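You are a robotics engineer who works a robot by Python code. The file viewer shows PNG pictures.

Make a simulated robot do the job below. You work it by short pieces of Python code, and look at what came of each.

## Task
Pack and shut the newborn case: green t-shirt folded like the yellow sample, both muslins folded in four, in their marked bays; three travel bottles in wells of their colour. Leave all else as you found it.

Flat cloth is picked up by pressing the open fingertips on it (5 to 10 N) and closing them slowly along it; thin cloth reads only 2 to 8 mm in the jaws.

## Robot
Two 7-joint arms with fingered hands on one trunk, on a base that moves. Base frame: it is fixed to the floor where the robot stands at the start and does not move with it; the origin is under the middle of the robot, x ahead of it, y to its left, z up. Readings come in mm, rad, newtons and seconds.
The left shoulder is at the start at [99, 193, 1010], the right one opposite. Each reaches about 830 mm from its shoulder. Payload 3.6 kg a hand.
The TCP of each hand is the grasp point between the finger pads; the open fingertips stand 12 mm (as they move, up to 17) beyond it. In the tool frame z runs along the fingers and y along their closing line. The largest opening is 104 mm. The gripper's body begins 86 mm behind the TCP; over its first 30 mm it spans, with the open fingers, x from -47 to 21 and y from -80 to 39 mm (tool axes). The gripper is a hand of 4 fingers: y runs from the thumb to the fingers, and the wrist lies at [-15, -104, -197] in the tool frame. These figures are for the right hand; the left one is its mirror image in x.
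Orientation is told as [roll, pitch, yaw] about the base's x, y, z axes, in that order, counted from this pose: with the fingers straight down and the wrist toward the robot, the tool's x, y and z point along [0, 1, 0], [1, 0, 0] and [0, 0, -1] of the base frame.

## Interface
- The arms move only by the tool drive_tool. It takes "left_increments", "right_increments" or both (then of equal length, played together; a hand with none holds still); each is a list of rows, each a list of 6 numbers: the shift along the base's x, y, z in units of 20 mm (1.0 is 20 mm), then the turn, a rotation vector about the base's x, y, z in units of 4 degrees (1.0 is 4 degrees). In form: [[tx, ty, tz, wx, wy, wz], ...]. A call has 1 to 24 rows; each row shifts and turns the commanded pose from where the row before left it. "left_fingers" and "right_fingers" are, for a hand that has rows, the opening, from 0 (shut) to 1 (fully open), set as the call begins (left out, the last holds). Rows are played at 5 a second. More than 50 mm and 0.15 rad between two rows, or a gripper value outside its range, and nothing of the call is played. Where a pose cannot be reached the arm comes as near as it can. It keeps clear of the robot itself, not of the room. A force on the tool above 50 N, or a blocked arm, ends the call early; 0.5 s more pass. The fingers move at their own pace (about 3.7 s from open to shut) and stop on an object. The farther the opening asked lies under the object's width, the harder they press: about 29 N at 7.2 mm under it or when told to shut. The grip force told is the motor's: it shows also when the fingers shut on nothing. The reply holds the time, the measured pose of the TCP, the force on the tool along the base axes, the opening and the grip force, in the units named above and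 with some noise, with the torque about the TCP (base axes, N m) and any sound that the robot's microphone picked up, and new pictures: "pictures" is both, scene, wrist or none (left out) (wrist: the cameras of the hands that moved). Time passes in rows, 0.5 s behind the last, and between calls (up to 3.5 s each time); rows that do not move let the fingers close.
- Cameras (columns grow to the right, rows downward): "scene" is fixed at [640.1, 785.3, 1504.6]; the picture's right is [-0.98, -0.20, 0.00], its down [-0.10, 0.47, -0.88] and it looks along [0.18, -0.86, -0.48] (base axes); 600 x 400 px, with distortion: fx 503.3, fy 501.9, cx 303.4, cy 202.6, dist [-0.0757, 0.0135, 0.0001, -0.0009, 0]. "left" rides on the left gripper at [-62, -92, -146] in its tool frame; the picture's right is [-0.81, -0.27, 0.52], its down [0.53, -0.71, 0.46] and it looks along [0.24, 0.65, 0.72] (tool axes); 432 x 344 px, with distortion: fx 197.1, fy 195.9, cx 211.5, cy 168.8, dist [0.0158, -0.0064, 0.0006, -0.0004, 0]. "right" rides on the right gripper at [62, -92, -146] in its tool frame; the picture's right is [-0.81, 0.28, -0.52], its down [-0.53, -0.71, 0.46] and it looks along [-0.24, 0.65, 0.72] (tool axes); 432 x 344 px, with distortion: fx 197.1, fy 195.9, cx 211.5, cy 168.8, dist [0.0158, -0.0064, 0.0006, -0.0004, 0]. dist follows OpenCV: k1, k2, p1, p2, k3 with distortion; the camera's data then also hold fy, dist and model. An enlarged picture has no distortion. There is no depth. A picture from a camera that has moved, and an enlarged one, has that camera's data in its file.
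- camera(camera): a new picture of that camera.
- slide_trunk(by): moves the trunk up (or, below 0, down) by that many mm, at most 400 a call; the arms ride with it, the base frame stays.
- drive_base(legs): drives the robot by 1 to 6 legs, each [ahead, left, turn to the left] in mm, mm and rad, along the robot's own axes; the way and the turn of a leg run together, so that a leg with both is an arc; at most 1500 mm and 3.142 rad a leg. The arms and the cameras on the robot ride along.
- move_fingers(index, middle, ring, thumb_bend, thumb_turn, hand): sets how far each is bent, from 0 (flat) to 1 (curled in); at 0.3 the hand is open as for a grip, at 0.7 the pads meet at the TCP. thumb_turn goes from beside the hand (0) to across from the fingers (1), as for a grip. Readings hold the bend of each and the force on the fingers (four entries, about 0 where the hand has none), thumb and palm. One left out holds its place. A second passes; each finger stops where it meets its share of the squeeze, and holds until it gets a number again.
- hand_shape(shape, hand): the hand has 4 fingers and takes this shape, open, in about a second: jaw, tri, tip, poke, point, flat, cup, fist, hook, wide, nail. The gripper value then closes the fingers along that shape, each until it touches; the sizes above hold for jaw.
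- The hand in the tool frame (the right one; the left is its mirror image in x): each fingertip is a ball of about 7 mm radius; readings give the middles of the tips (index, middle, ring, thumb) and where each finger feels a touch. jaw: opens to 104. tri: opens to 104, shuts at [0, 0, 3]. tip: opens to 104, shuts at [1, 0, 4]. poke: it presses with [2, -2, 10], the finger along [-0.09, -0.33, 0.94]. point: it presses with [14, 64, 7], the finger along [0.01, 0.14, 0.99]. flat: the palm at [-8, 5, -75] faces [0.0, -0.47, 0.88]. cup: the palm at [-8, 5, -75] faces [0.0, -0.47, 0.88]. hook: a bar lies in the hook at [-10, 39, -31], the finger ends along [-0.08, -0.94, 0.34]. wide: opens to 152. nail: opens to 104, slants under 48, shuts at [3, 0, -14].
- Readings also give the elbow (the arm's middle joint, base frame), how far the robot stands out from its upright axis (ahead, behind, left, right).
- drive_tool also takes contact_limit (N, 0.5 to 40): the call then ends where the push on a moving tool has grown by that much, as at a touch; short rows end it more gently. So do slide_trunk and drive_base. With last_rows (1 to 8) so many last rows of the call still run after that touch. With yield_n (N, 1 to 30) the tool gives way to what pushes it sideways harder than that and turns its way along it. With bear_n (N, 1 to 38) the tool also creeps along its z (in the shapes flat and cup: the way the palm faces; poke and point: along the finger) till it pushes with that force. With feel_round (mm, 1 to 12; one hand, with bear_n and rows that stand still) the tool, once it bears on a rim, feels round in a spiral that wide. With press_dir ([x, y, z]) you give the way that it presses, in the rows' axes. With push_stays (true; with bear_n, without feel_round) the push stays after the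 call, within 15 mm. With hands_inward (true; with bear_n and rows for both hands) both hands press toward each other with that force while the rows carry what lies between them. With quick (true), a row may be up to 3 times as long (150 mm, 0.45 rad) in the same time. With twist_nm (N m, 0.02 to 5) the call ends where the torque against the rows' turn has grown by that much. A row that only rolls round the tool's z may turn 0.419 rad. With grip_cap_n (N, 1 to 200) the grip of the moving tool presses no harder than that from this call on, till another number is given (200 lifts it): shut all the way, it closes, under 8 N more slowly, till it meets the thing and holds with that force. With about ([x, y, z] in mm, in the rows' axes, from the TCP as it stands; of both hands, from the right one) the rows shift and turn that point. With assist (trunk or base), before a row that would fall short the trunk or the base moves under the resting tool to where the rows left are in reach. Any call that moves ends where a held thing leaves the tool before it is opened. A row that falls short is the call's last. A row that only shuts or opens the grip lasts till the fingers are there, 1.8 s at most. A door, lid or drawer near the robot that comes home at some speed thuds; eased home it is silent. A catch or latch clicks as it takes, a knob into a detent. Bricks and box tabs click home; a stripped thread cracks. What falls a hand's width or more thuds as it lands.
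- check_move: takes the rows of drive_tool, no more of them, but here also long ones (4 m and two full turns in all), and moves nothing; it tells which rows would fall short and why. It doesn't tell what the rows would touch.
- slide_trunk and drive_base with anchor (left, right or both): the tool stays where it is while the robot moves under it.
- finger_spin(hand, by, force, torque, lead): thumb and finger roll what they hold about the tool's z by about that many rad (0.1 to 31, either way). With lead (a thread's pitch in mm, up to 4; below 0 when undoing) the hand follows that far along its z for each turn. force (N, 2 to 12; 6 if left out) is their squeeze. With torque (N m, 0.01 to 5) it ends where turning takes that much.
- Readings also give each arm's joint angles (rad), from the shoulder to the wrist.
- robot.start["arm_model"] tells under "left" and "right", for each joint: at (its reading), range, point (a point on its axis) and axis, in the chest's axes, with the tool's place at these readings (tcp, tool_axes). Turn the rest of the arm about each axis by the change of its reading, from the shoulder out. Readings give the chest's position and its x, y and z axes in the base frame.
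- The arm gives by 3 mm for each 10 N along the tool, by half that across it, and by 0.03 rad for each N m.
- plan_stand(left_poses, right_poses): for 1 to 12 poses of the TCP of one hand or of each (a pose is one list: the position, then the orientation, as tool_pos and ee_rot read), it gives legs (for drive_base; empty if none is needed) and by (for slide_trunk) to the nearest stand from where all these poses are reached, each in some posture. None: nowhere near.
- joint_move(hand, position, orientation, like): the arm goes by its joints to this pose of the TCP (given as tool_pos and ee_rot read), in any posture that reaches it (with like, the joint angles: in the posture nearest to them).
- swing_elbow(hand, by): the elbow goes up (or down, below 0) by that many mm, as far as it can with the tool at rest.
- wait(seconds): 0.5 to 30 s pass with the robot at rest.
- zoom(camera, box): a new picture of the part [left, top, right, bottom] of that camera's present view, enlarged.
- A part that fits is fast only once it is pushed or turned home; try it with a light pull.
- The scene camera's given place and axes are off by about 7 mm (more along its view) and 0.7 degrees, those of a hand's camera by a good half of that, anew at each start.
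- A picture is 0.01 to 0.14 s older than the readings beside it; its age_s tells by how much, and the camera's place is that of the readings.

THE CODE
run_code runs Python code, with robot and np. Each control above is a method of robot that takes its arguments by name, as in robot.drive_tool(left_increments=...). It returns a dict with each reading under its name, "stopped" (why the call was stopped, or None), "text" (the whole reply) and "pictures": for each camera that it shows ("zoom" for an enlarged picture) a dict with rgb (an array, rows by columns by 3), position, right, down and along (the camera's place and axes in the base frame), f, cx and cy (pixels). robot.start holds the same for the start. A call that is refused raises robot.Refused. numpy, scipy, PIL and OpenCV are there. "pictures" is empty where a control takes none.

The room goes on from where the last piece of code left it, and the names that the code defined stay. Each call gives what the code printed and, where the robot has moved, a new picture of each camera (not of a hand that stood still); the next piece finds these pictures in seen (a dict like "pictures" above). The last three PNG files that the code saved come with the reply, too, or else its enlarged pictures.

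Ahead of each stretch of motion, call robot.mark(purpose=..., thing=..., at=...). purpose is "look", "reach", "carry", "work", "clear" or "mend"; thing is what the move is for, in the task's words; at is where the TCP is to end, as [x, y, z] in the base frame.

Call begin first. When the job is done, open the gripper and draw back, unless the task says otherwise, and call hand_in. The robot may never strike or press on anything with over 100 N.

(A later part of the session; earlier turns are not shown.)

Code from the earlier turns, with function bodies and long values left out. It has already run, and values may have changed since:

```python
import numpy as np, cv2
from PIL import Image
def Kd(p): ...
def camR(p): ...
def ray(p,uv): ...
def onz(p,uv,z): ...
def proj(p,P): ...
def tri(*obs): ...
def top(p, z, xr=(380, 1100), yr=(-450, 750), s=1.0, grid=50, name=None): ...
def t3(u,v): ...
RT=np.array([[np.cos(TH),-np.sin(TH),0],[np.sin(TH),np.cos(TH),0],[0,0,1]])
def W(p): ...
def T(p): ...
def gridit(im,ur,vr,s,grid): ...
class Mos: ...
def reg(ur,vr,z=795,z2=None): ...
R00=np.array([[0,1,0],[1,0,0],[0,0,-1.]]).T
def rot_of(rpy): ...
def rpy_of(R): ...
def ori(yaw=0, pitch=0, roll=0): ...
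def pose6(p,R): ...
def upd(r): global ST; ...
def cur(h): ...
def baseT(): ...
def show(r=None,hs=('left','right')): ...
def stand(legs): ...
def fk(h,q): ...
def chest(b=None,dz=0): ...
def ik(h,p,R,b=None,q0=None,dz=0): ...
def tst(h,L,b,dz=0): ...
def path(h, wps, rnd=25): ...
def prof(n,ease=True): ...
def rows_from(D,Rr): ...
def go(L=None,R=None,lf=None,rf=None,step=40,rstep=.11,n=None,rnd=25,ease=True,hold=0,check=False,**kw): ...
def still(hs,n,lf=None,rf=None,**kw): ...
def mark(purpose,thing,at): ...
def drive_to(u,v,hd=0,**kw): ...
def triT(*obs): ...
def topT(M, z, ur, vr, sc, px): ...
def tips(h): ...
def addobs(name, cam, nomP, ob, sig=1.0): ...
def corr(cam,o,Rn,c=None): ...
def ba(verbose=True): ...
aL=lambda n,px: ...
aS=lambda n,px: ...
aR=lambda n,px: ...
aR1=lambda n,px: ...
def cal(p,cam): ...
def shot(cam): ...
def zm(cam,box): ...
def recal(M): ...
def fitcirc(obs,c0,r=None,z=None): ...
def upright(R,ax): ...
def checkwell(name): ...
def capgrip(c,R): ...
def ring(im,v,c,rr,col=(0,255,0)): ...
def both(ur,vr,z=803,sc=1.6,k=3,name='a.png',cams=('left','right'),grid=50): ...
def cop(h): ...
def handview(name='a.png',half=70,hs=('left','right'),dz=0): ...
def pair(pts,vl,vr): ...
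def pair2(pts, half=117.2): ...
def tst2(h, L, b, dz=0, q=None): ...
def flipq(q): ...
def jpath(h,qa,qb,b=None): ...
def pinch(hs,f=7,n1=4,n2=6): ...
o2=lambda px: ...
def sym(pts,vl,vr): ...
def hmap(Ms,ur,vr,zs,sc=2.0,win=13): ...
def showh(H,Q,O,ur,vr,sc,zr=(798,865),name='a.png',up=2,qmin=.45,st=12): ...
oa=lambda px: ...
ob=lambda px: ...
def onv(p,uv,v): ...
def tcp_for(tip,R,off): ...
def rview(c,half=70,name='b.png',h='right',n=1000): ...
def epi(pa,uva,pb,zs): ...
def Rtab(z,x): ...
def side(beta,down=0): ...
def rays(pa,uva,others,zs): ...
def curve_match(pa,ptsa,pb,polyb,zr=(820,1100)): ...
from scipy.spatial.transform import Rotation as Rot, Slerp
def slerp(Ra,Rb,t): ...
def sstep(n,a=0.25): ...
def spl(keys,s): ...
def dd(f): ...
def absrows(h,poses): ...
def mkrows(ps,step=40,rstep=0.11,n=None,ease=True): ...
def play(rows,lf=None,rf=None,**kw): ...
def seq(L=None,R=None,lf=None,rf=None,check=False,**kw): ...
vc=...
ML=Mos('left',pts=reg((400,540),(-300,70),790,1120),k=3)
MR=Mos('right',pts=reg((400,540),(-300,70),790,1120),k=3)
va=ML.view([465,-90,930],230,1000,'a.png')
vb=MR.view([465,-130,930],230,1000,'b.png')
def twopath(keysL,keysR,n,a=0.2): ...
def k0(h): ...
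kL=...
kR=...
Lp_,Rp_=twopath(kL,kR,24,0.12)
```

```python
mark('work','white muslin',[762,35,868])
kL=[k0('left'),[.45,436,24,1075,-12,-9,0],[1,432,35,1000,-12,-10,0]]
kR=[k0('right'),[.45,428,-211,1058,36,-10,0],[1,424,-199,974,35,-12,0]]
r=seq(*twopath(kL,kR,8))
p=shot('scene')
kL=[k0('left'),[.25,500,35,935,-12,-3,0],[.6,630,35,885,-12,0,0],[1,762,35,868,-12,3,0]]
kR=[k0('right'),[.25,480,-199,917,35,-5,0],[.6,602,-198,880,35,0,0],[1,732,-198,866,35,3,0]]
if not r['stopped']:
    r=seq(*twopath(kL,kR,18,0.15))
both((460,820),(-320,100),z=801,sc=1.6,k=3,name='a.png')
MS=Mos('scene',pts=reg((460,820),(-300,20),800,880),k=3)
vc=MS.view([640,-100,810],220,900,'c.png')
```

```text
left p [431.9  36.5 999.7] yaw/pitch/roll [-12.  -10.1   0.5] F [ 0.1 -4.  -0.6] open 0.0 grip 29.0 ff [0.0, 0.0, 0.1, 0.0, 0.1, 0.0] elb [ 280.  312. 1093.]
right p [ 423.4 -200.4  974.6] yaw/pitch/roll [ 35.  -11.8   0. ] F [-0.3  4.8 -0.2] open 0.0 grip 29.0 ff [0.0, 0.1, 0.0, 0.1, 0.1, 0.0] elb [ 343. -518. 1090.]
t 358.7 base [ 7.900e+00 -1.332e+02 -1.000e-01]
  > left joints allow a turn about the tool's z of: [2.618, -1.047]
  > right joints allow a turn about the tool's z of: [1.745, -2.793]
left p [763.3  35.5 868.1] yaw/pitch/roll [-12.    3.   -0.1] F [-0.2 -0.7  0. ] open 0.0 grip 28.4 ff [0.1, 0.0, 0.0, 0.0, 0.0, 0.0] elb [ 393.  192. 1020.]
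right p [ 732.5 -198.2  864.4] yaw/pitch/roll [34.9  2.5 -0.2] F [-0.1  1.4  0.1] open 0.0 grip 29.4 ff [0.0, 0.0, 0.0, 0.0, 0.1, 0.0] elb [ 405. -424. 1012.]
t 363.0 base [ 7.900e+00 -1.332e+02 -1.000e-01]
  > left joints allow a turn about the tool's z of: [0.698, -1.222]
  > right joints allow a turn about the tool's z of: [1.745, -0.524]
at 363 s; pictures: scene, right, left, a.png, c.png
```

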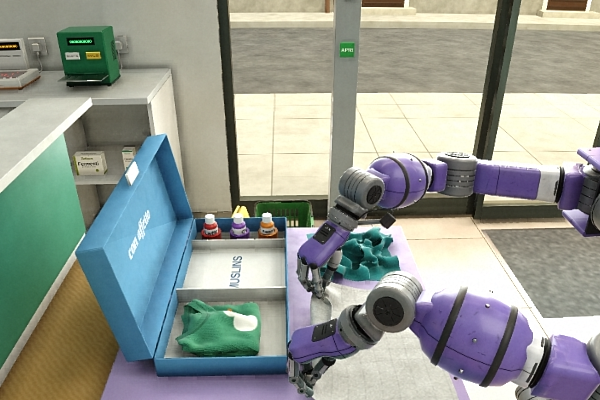

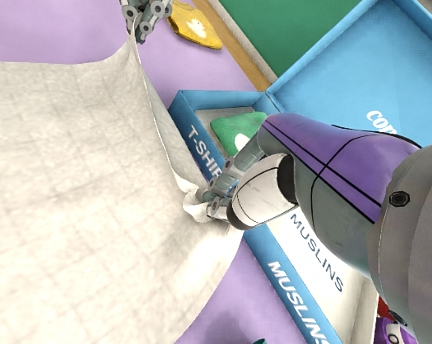

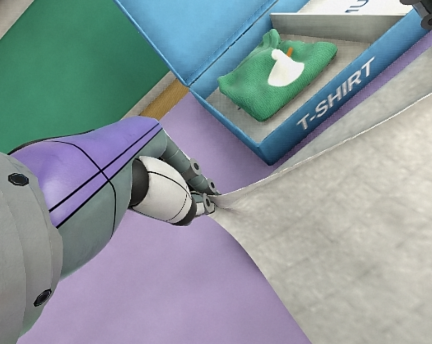

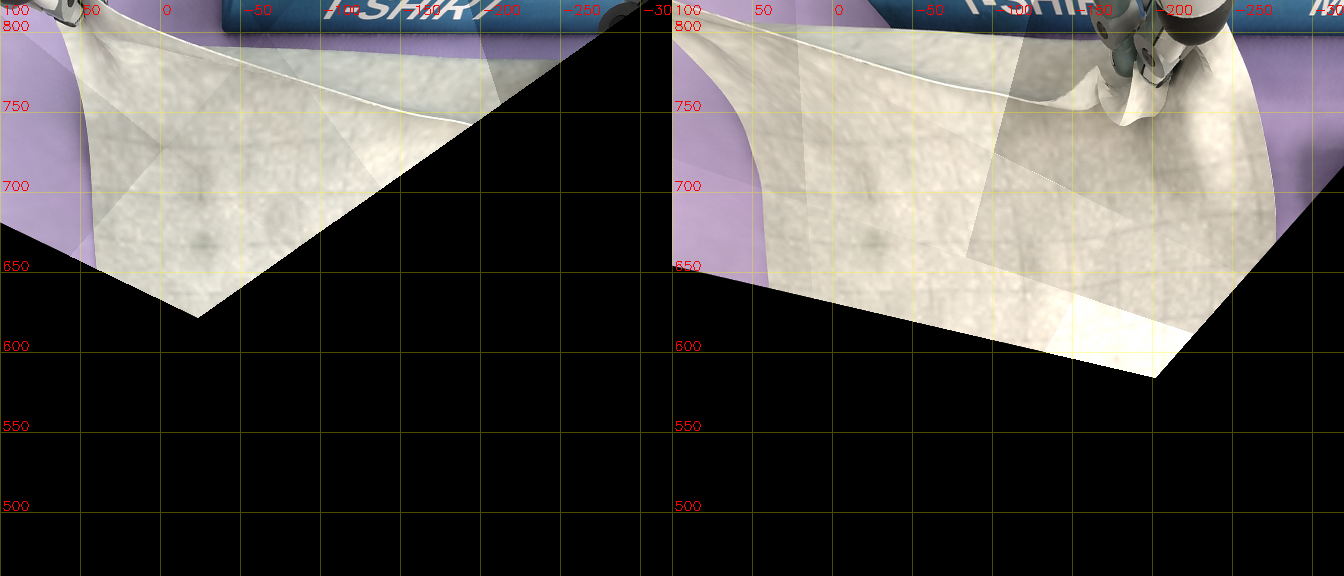

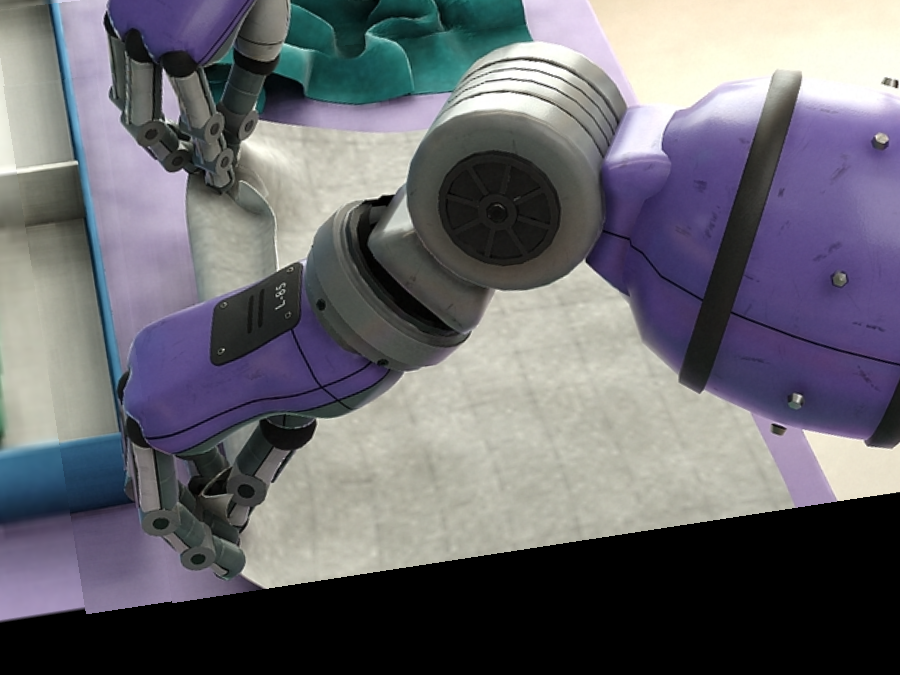

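```python
for q in [(795,503),(775,460),(757,422)]: print(T(onz(vc,q,800.5)).round(1))
for q in [(430,131),(380,131),(310,124)]: print(T(onz(vc,q,800.5)).round(1))
print(T(onz(vc,(835,500),799.5)).round(1))
MRr=Mos('right',pts=reg((690,780),(-260,-120),840,880),k=4)
vb=MRr.view([730,-185,860],60,800,'a.png')
MLl=Mos('left',pts=reg((720,800),(-20,70),840,900),k=4)
va=MLl.view([760,30,868],45,800,'b.png')
MS=Mos('scene',pts=reg((690,790),(-260,-120),840,880),k=6)
vc2=MS.view([730,-185,860],60,800,'c.png')
```

```text
[510.4  34.1 800.5]
[510.    6.6 800.5]
[509.7 -18.6 800.5]
[ 609.2 -273.2  800.5]
[ 636.1 -279.8  800.5]
[ 672.5 -295.2  800.5]
[491.5  35.9 799.5]
at 363 s; pictures: a.png, b.png, c.png
```

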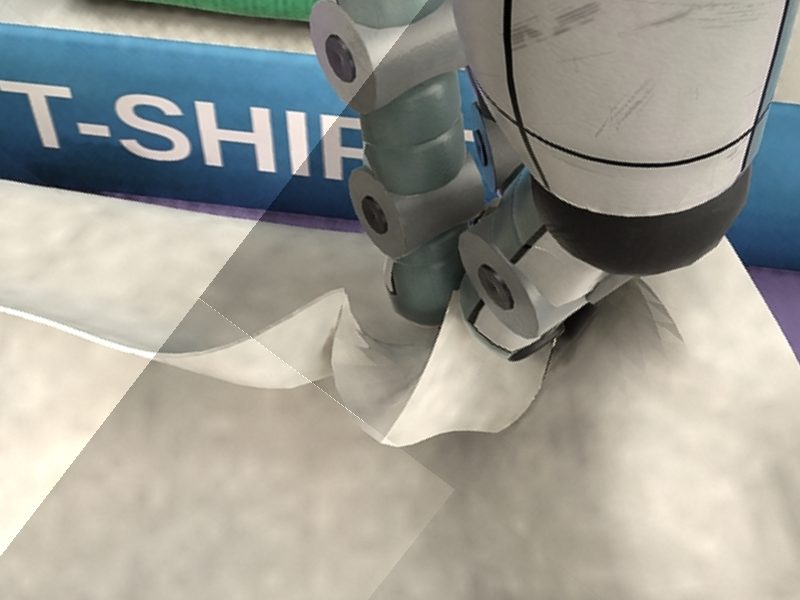

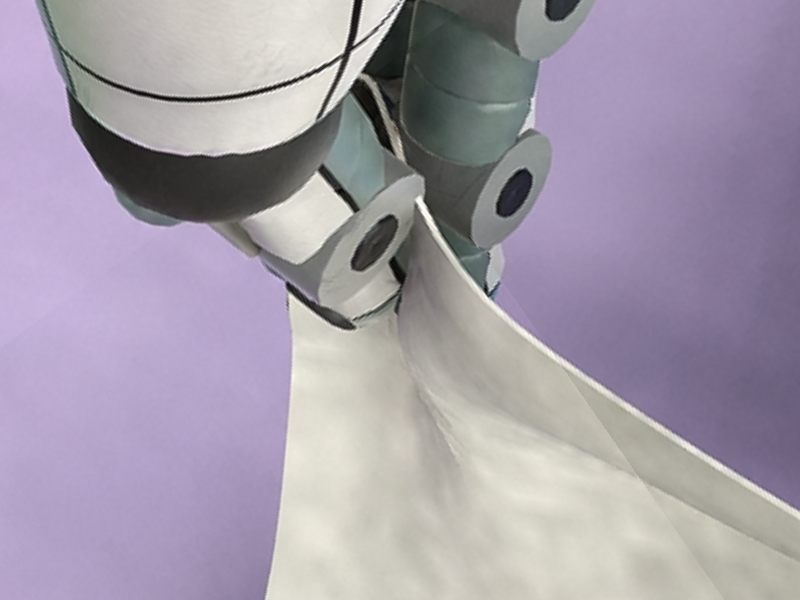

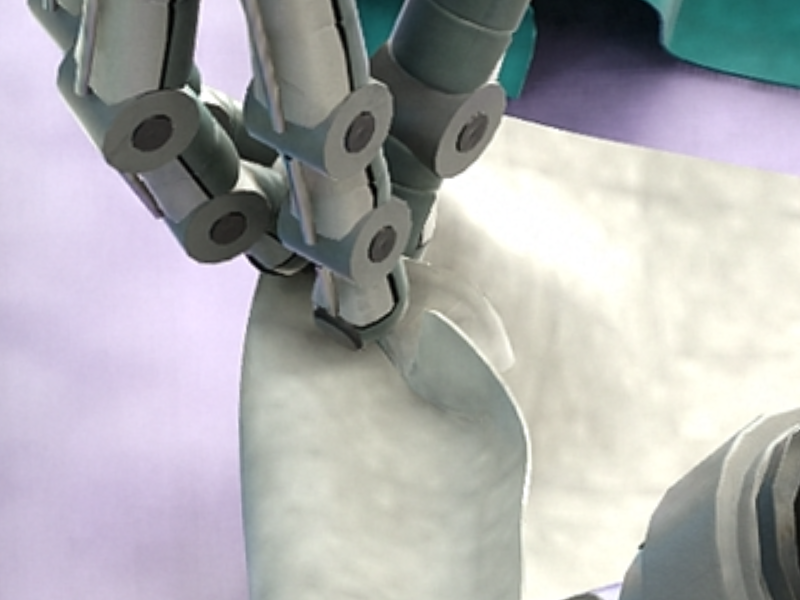

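```python
mark('work','white muslin',[544,34,820])
kL=[k0('left'),[.18,728,35,908,-13,3,0],[.38,668,35,930,-15,5,0],[.62,608,34,896,-18,8,0],[.85,563,34,848,-20,10,0],[1,546,34,822,-20,12,0]]
kR=[k0('right'),[.18,706,-199,892,35,2,0],[.38,668,-199,906,35,2,0],[.62,620,-200,879,35,2,0],[.85,583,-200,842,35,2,0],[1,568,-200,822,35,2,0]]
Lp_,Rp_=twopath(kL,kR,20,0.2)
print([round(float(np.linalg.norm(a[0]-b[0]))) for a,b in zip(Lp_,Rp_)])
if seq(Lp_,Rp_,check=True):
    r=seq(Lp_,Rp_)
    both((470,720),(-320,80),z=803,sc=1.8,k=3,name='a.png')
    MS=Mos('scene',pts=reg((470,720),(-300,20),800,850),k=4)
    vc=MS.view([590,-110,810],190,900,'c.png')
    handview('b.png',70)
```

```text
[236, 236, 236, 236, 236, 235, 235, 235, 235, 235, 235, 235, 235, 235, 235, 235, 235, 235, 235, 235]
left 20 max step 20.7 max rot 0.02
right 20 max step 15.1 max rot 0.003
every row is in reach
left p [545.8  33.7 822.1] yaw/pitch/roll [-19.6  11.9   0.2] F [ 0.2 -0.9  0.2] open 0.0 grip 29.3 ff [0.0, 0.0, 0.1, 0.1, 0.0, 0.1] elb [256. 337. 992.]
right p [ 568.1 -199.8  822.6] yaw/pitch/roll [34.9  2.1  0.1] F [-0.2  2.2  0.4] open 0.0 grip 28.9 ff [0.1, 0.0, 0.1, 0.1, 0.1, 0.0] elb [ 344. -527.  990.]
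t 367.5 base [ 7.900e+00 -1.332e+02 -1.000e-01]
  > left joints allow a turn about the tool's z of: [3.665, -2.094]
  > right joints allow a turn about the tool's z of: [2.618, -3.142]
at 368 s; pictures: scene, right, left, a.png, c.png, b.png
```

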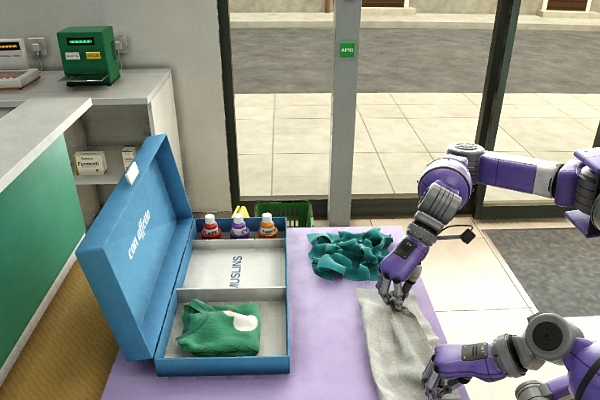

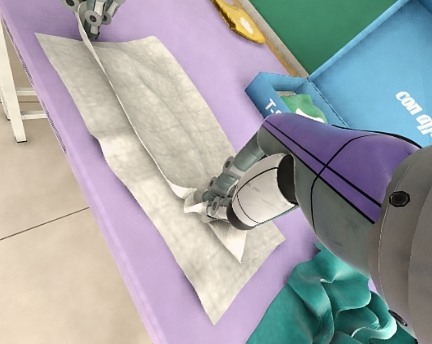

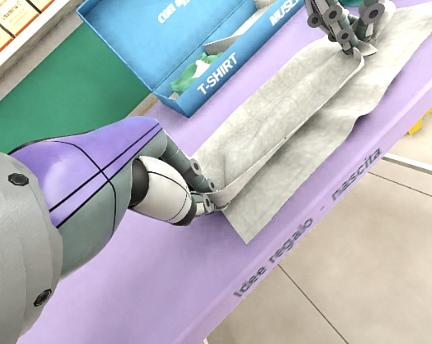

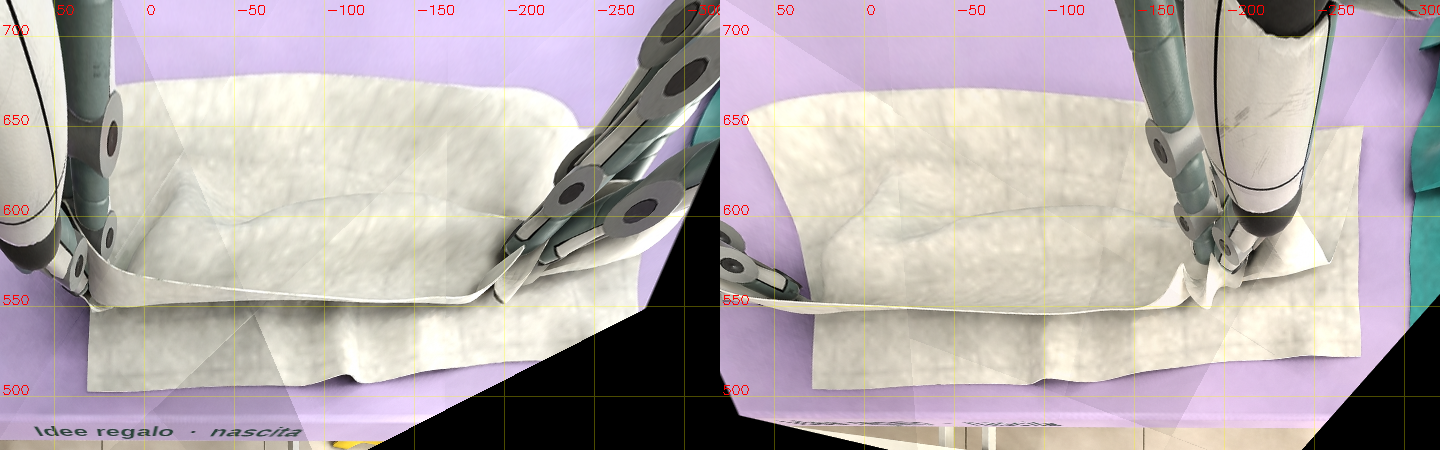

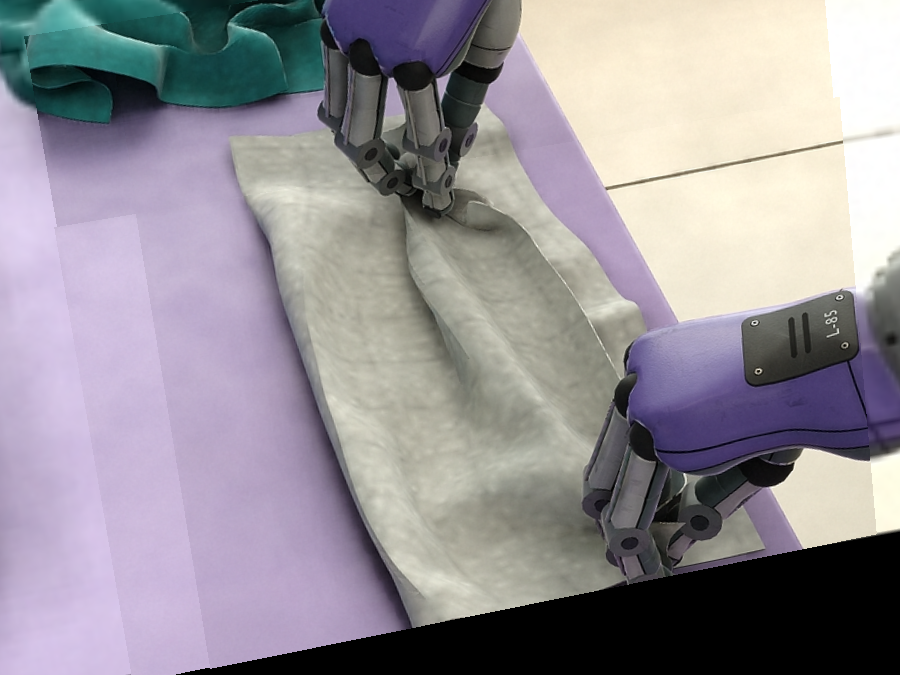

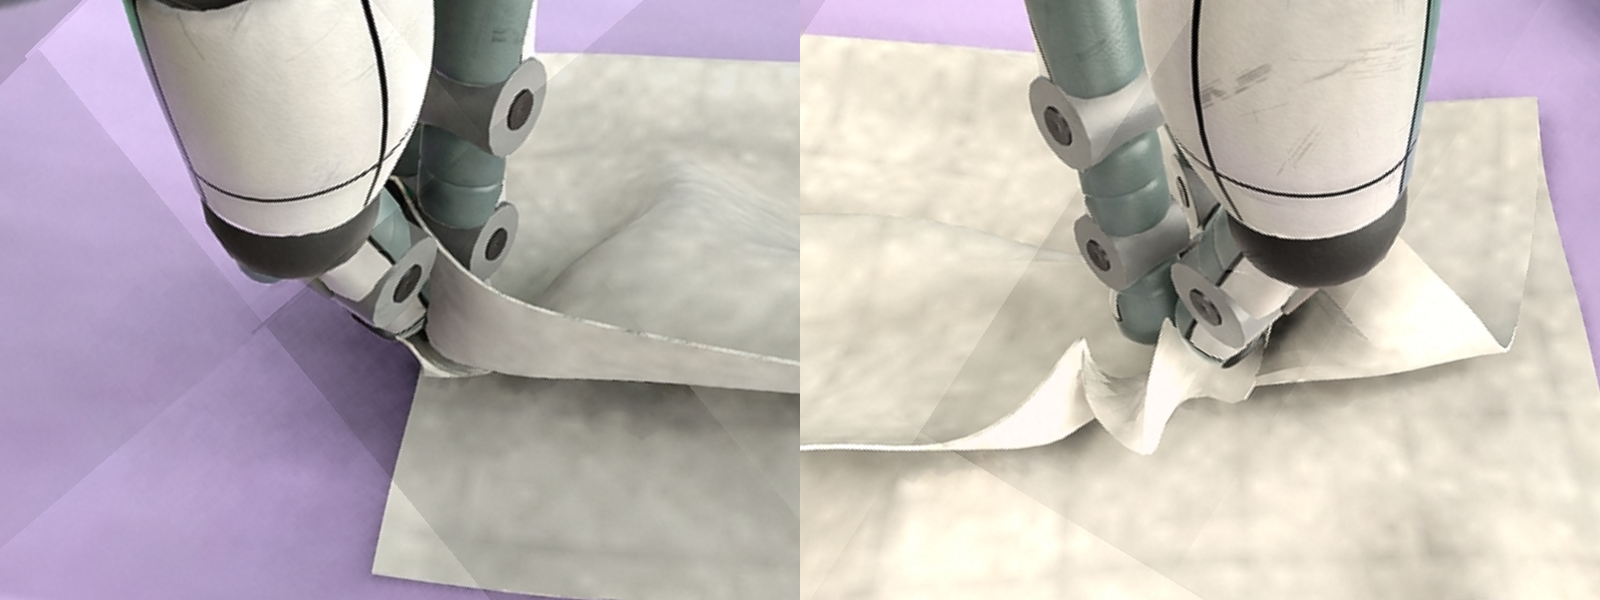

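```python
kL=[k0('left'),[1,537,33,819,-20,8,0]]
kR=[k0('right'),[1,565,-200,818.5,52,3,0]]
A=twopath(kL,kR,4)
if seq(*A,check=True): r=seq(*A)
mark('clear','white muslin',[528,-250,819])
dR=np.array([-np.cos(np.radians(52)),-np.sin(np.radians(52))])
Lp_=[];Rp_=[]
for i in range(1,15):
    a=min(2.8*i,32)+max(0,i-9)*4.0
    Rp_.append(([565+a*dR[0],-200+a*dR[1],818.5],ori(52,3)))
    b_=np.interp(i,[0,4,14],[0,2,34])
    Lp_.append(([537-b_*0.97,33+b_*0.15,819],ori(-20,np.interp(i,[0,8],[8,0]))))
if not r['stopped'] and seq(Lp_,Rp_,check=True):
    r=seq(Lp_,Rp_,lf=24,rf=62)
both((470,720),(-320,80),z=803,sc=1.8,k=3,name='a.png')
handview('b.png',80)
```

```text
left 4 max step 2.8 max rot 0.021
right 4 max step 1.5 max rot 0.09
every row is in reach
left p [537.   33.1 819.2] yaw/pitch/roll [-20.2   8.1   0. ] F [ 0.4 -1.3  0.3] open 0.0 grip 28.9 ff [0.0, 0.1, 0.0, 0.0, 0.0, 0.0] elb [261. 335. 998.]
right p [ 565.2 -200.4  818.9] yaw/pitch/roll [51.9  3.3 -0.2] F [-0.   1.9  0.6] open 0.0 grip 28.7 ff [0.0, 0.1, 0.0, 0.2, 0.0, 0.0] elb [ 337. -535.  984.]
t 368.8 base [ 7.900e+00 -1.332e+02 -1.000e-01]
  > left joints allow a turn about the tool's z of: [3.665, -2.094]
  > right joints allow a turn about the tool's z of: [2.793, -2.967]
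left 14 max step 3.1 max rot 0.019
right 14 max step 6.8 max rot 0.007
every row is in reach
left p [503.9  38.3 819.2] yaw/pitch/roll [-19.8   0.1   0.1] F [ 0.1  0.6 -0.2] open 23.6 grip 0.0 ff [0.1, 0.0, 0.0, 0.0, 0.1, 0.0] elb [ 261.  335. 1005.]
right p [ 532.6 -241.4  818.4] yaw/pitch/roll [52.3  2.6  0. ] F [ 0.1  0.9 -0.3] open 61.2 grip 0.1 ff [0.0, 0.0, 0.0, 0.0, 0.0, 0.0] elb [ 301. -570.  989.]
t 372.1 base [ 7.900e+00 -1.332e+02 -1.000e-01]
  > left joints allow a turn about the tool's z of: [3.665, -2.094]
  > right joints allow a turn about the tool's z of: [2.618, -3.142]
at 372 s; pictures: scene, right, left, a.png, b.png
```

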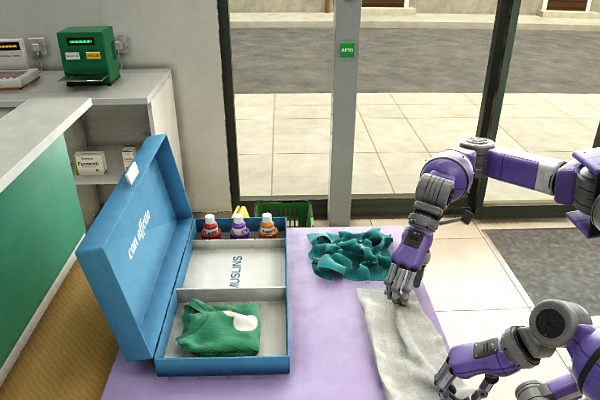

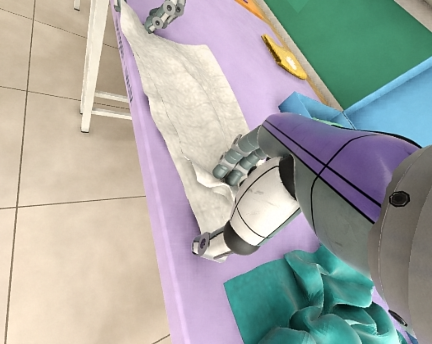

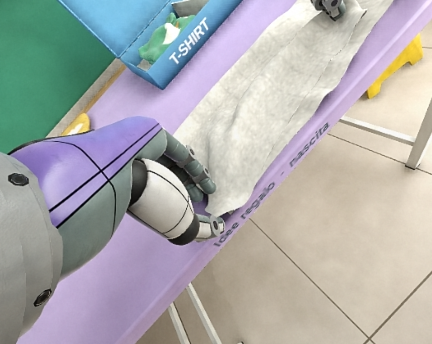

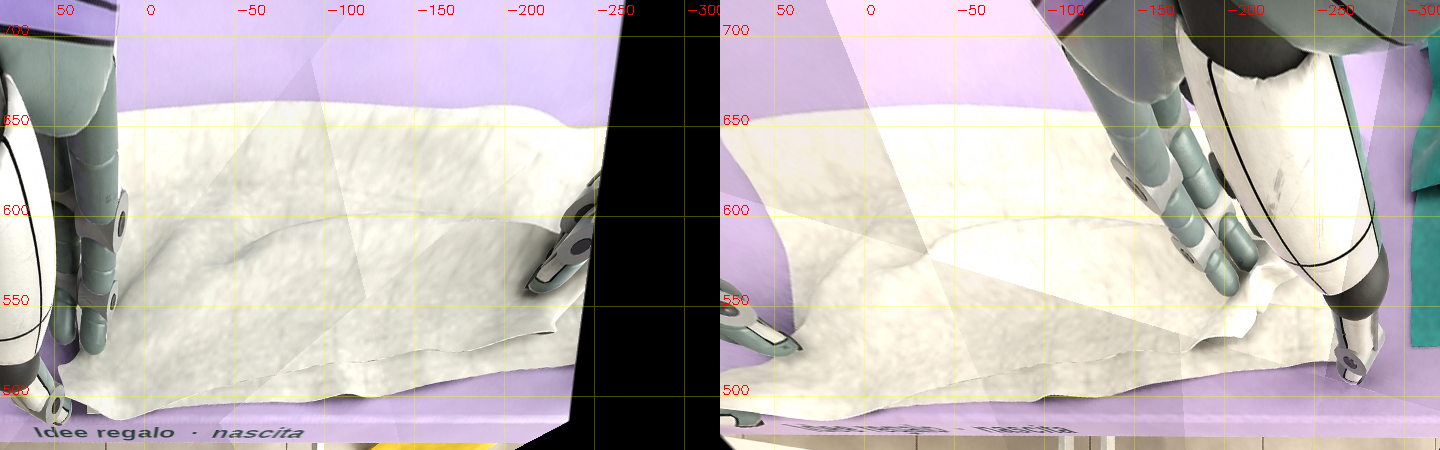

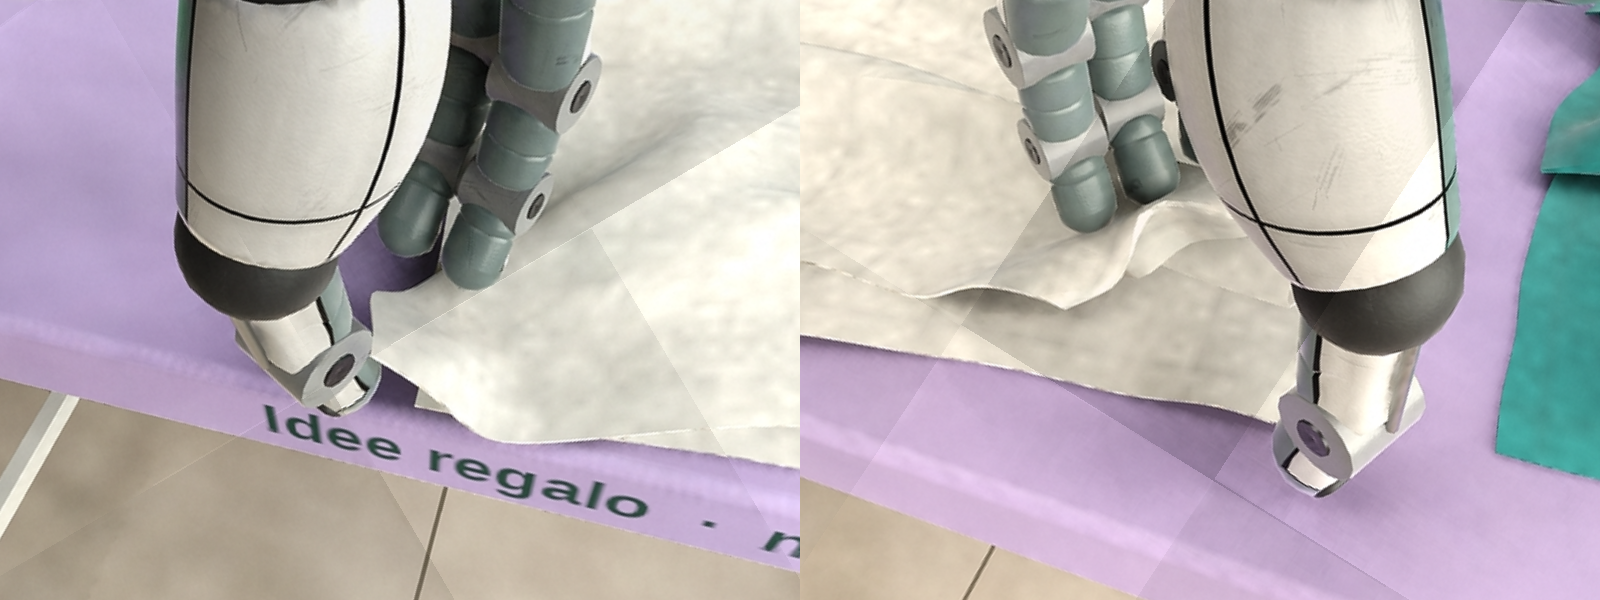

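```python
MS=Mos('scene',pts=reg((490,680),(-300,-150),800,830),k=6)
vc=MS.view([570,-235,805],90,900,'c.png')
MRr=Mos('right',pts=reg((490,640),(-300,-150),800,830),k=4)
vb=MRr.view([550,-245,805],60,900,'a.png')
```

```text
at 372 s; pictures: c.png, a.png
```

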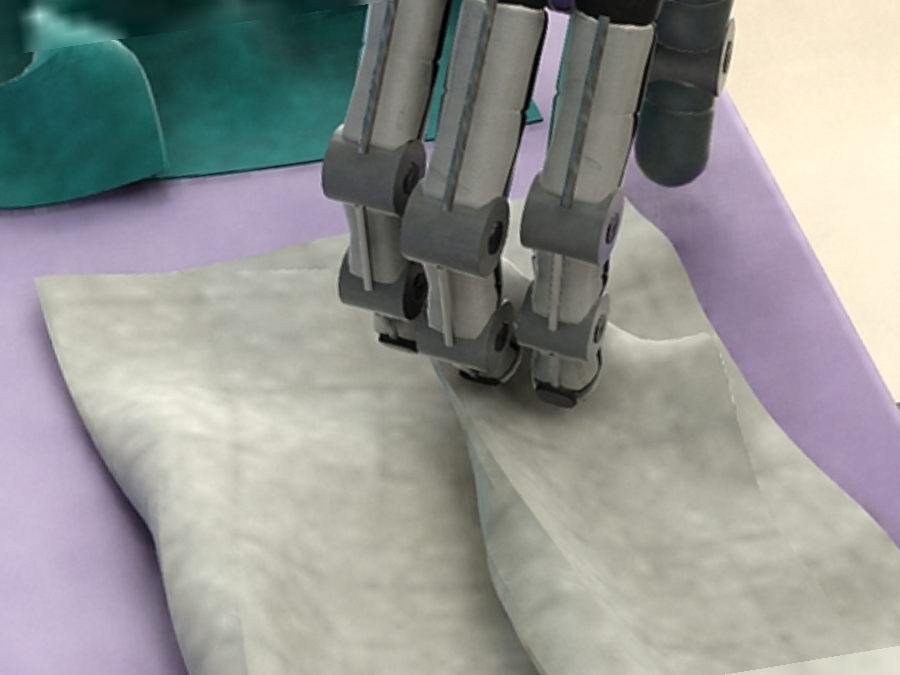

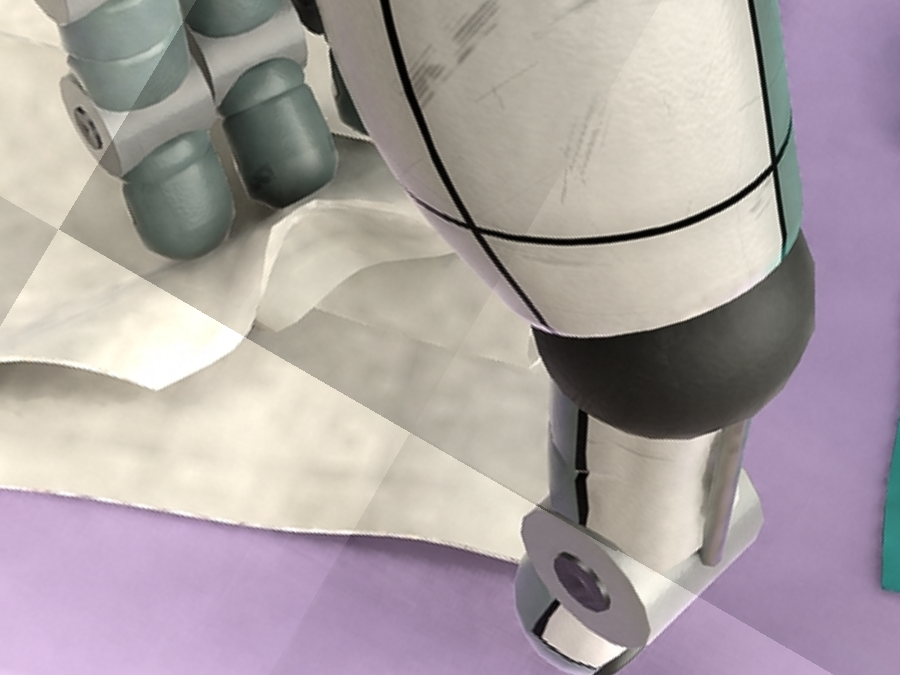

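```python
mark('clear','white muslin',[535,-275,880])
r=go(L=[([504,40,850],None),([520,30,900],ori(-15,0))],R=[([532,-243,845],None),([535,-275,880],ori(45,0))],step=18,rnd=12)
both((470,720),(-320,80),z=803,sc=1.8,k=3,name='b.png')
MS=Mos('scene',pts=reg((490,680),(-300,-150),800,830),k=6)
vc=MS.view([570,-235,805],80,900,'c.png')
MRr=Mos('right',pts=reg((490,660),(-300,-150),800,830),k=4)
vb=MRr.view([570,-235,805],70,900,'a.png')
```

```text
left p [520.3  30.1 899.6] yaw/pitch/roll [-15.3  -0.2  -0.1] F [-0.1  0.2 -0.1] open 23.6 grip 0.1 ff [0.0, 0.1, 0.0, 0.0, 0.0, 0.0] elb [ 285.  320. 1038.]
right p [ 535.4 -275.   880.1] yaw/pitch/roll [44.8 -0.  -0.1] F [0.3 0.7 0. ] open 61.2 grip 0.0 ff [0.1, 0.0, 0.1, 0.1, 0.0, 0.0] elb [ 292. -577. 1016.]
t 373.7 base [ 7.900e+00 -1.332e+02 -1.000e-01]
  > left joints allow a turn about the tool's z of: [3.491, -2.618]
  > right joints allow a turn about the tool's z of: [3.142, -2.967]
at 374 s; pictures: scene, right, left, b.png, c.png, a.png
```

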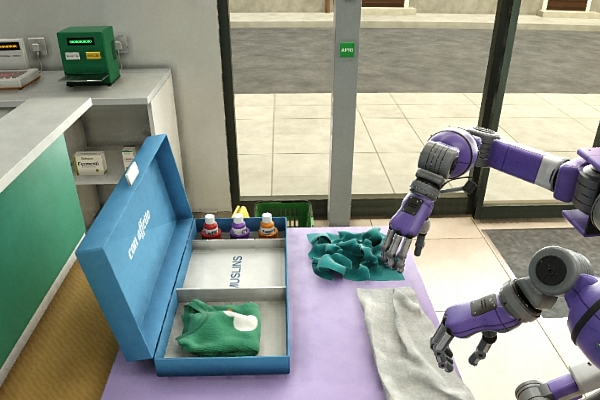

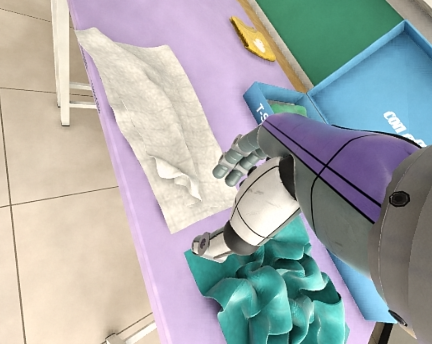

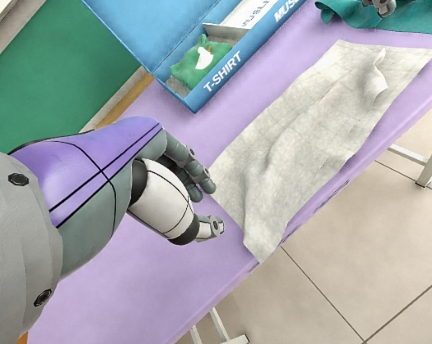

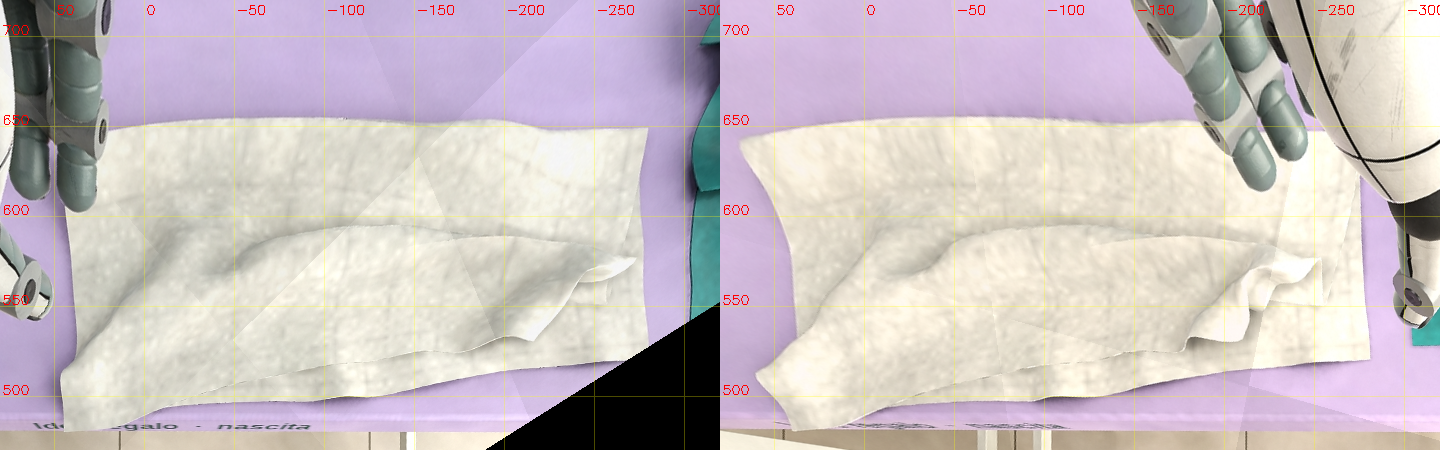

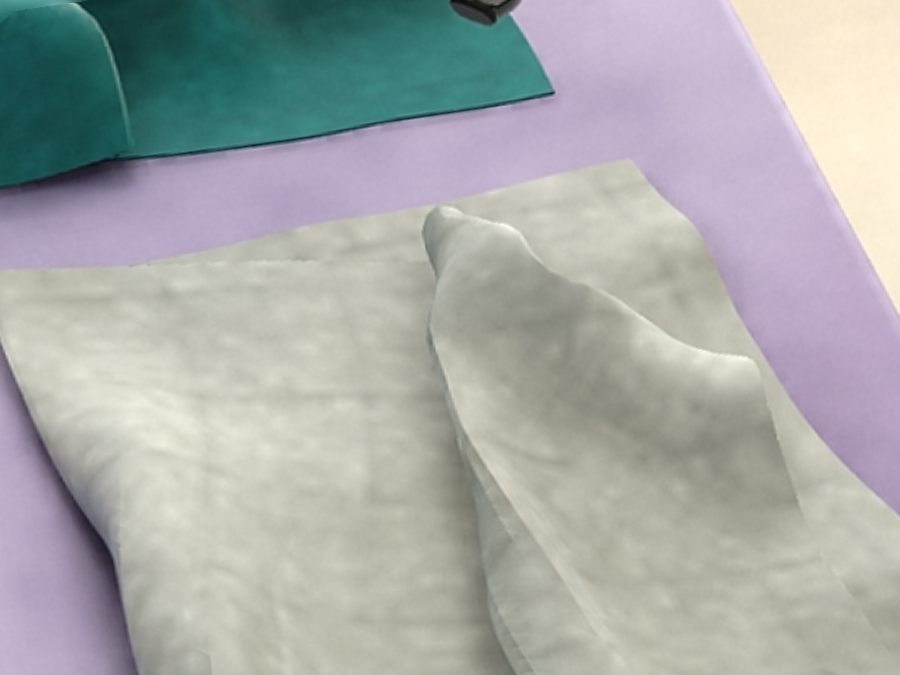

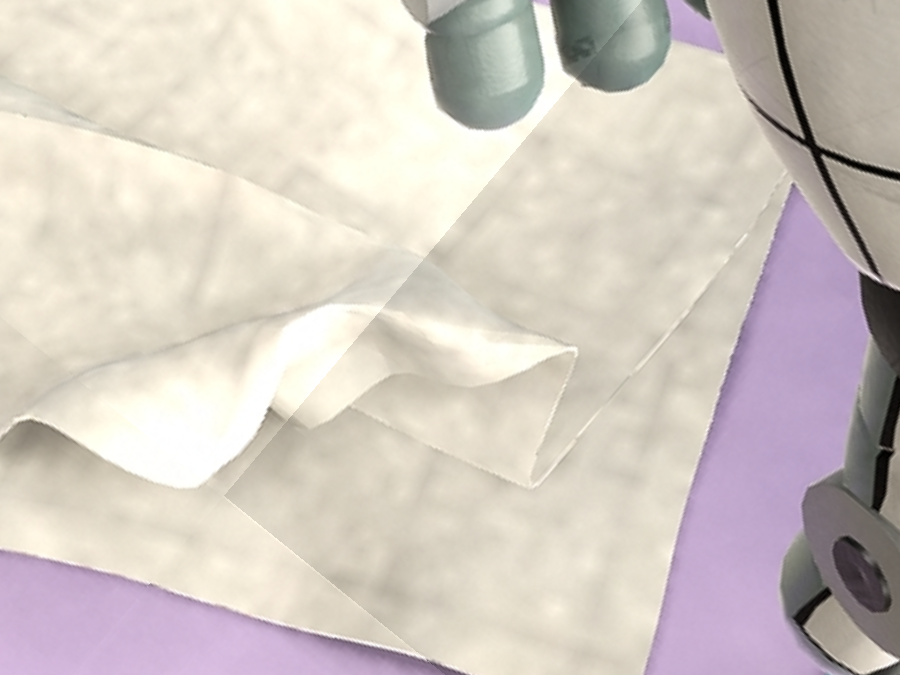

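```python
MRr=Mos('right',pts=reg((510,610),(-275,-170),800,825),k=6)
MLl=Mos('left',pts=reg((510,610),(-275,-170),800,825),k=6)
vb=MRr.view([555,-225,808],45,900,'a.png')
va=MLl.view([555,-225,808],45,900,'b.png')
vc=MS.view([555,-225,808],45,900,'c.png')
for n_ in 'abc':
    im=np.array(Image.open(n_+'.png').convert('RGB')).astype(float)
    g=im.mean(2); lo,hi=np.percentile(g,2),np.percentile(g,99.8)
    Image.fromarray(np.clip((im-lo)/(hi-lo)*255,0,255).astype(np.uint8)).save(n_+'.png')
```

```text
at 374 s; pictures: a.png, b.png, c.png
```

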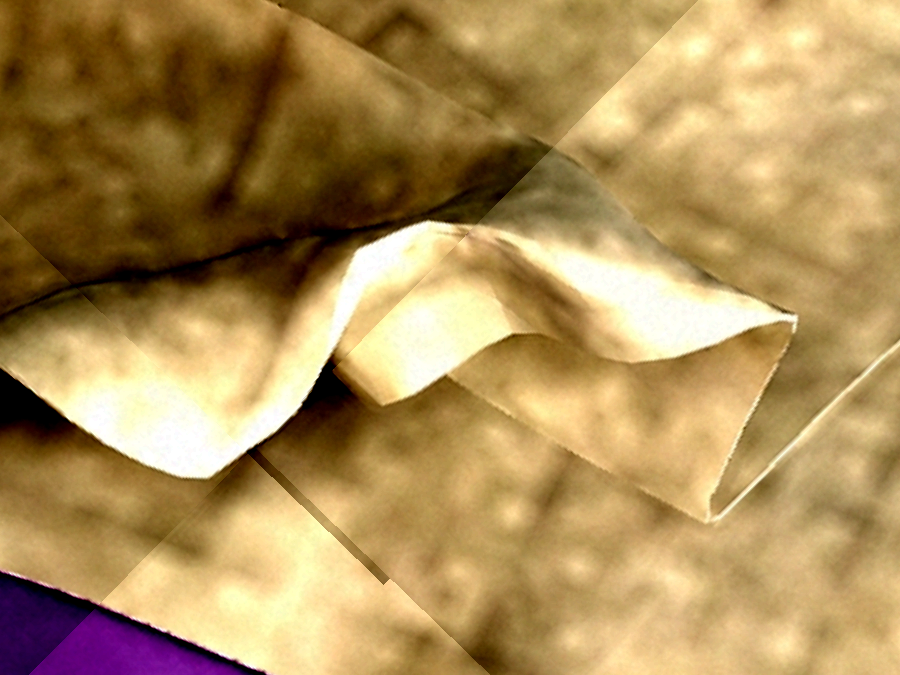

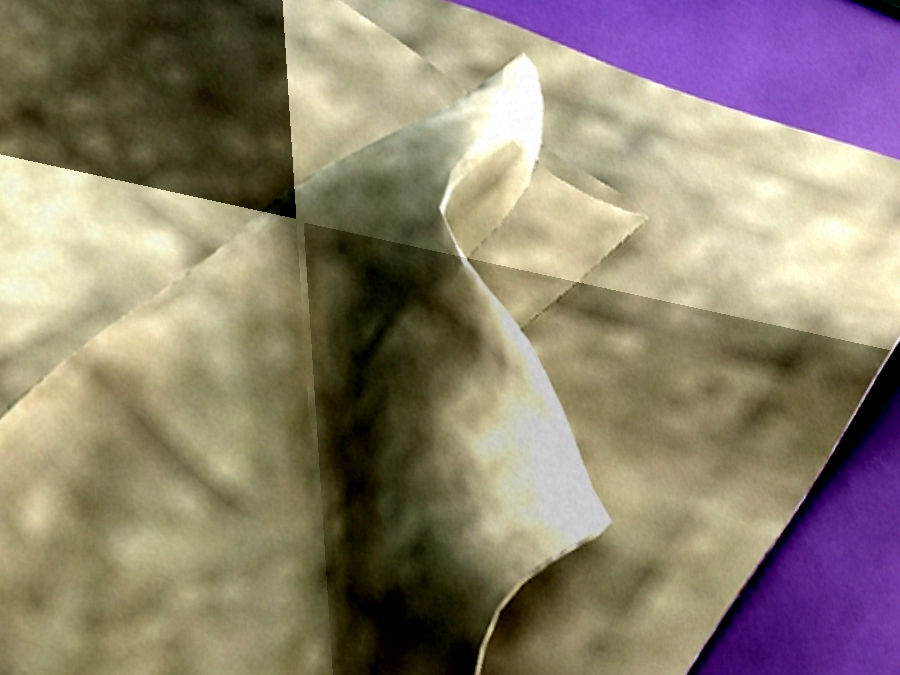

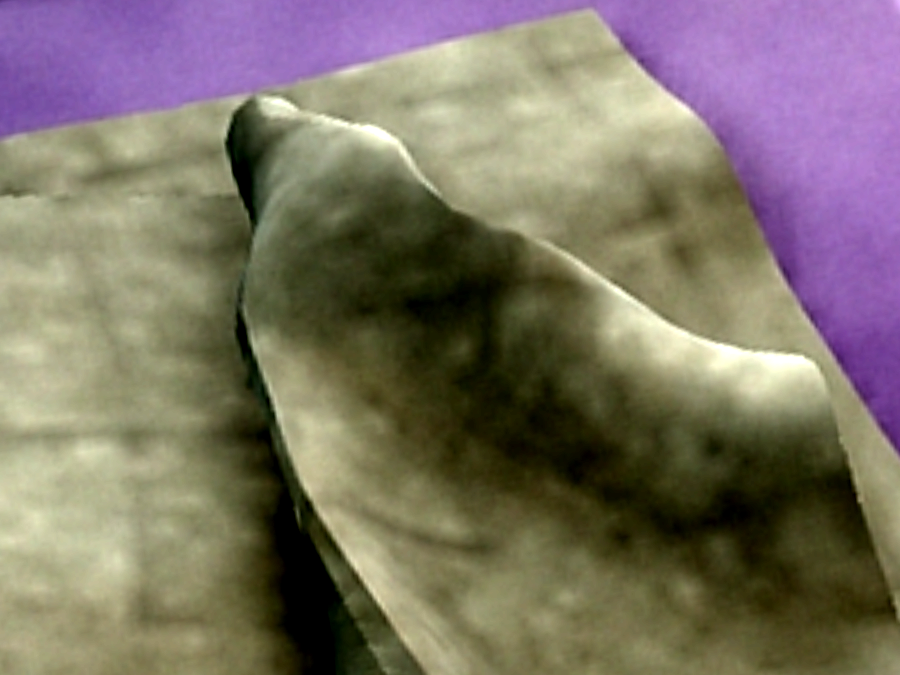

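```python
MRr=Mos('right',pts=reg((470,560),(-10,70),795,825),k=6)
MLl=Mos('left',pts=reg((470,560),(-10,70),795,825),k=6)
vb2=MRr.view([510,30,805],50,900,'a.png')
va2=MLl.view([510,30,805],50,900,'b.png')
MS2=Mos('scene',pts=reg((470,560),(-30,50),795,825),k=6)
vc2=MS2.view([510,15,805],55,900,'c.png')
```

```text
at 374 s; pictures: a.png, b.png, c.png
```

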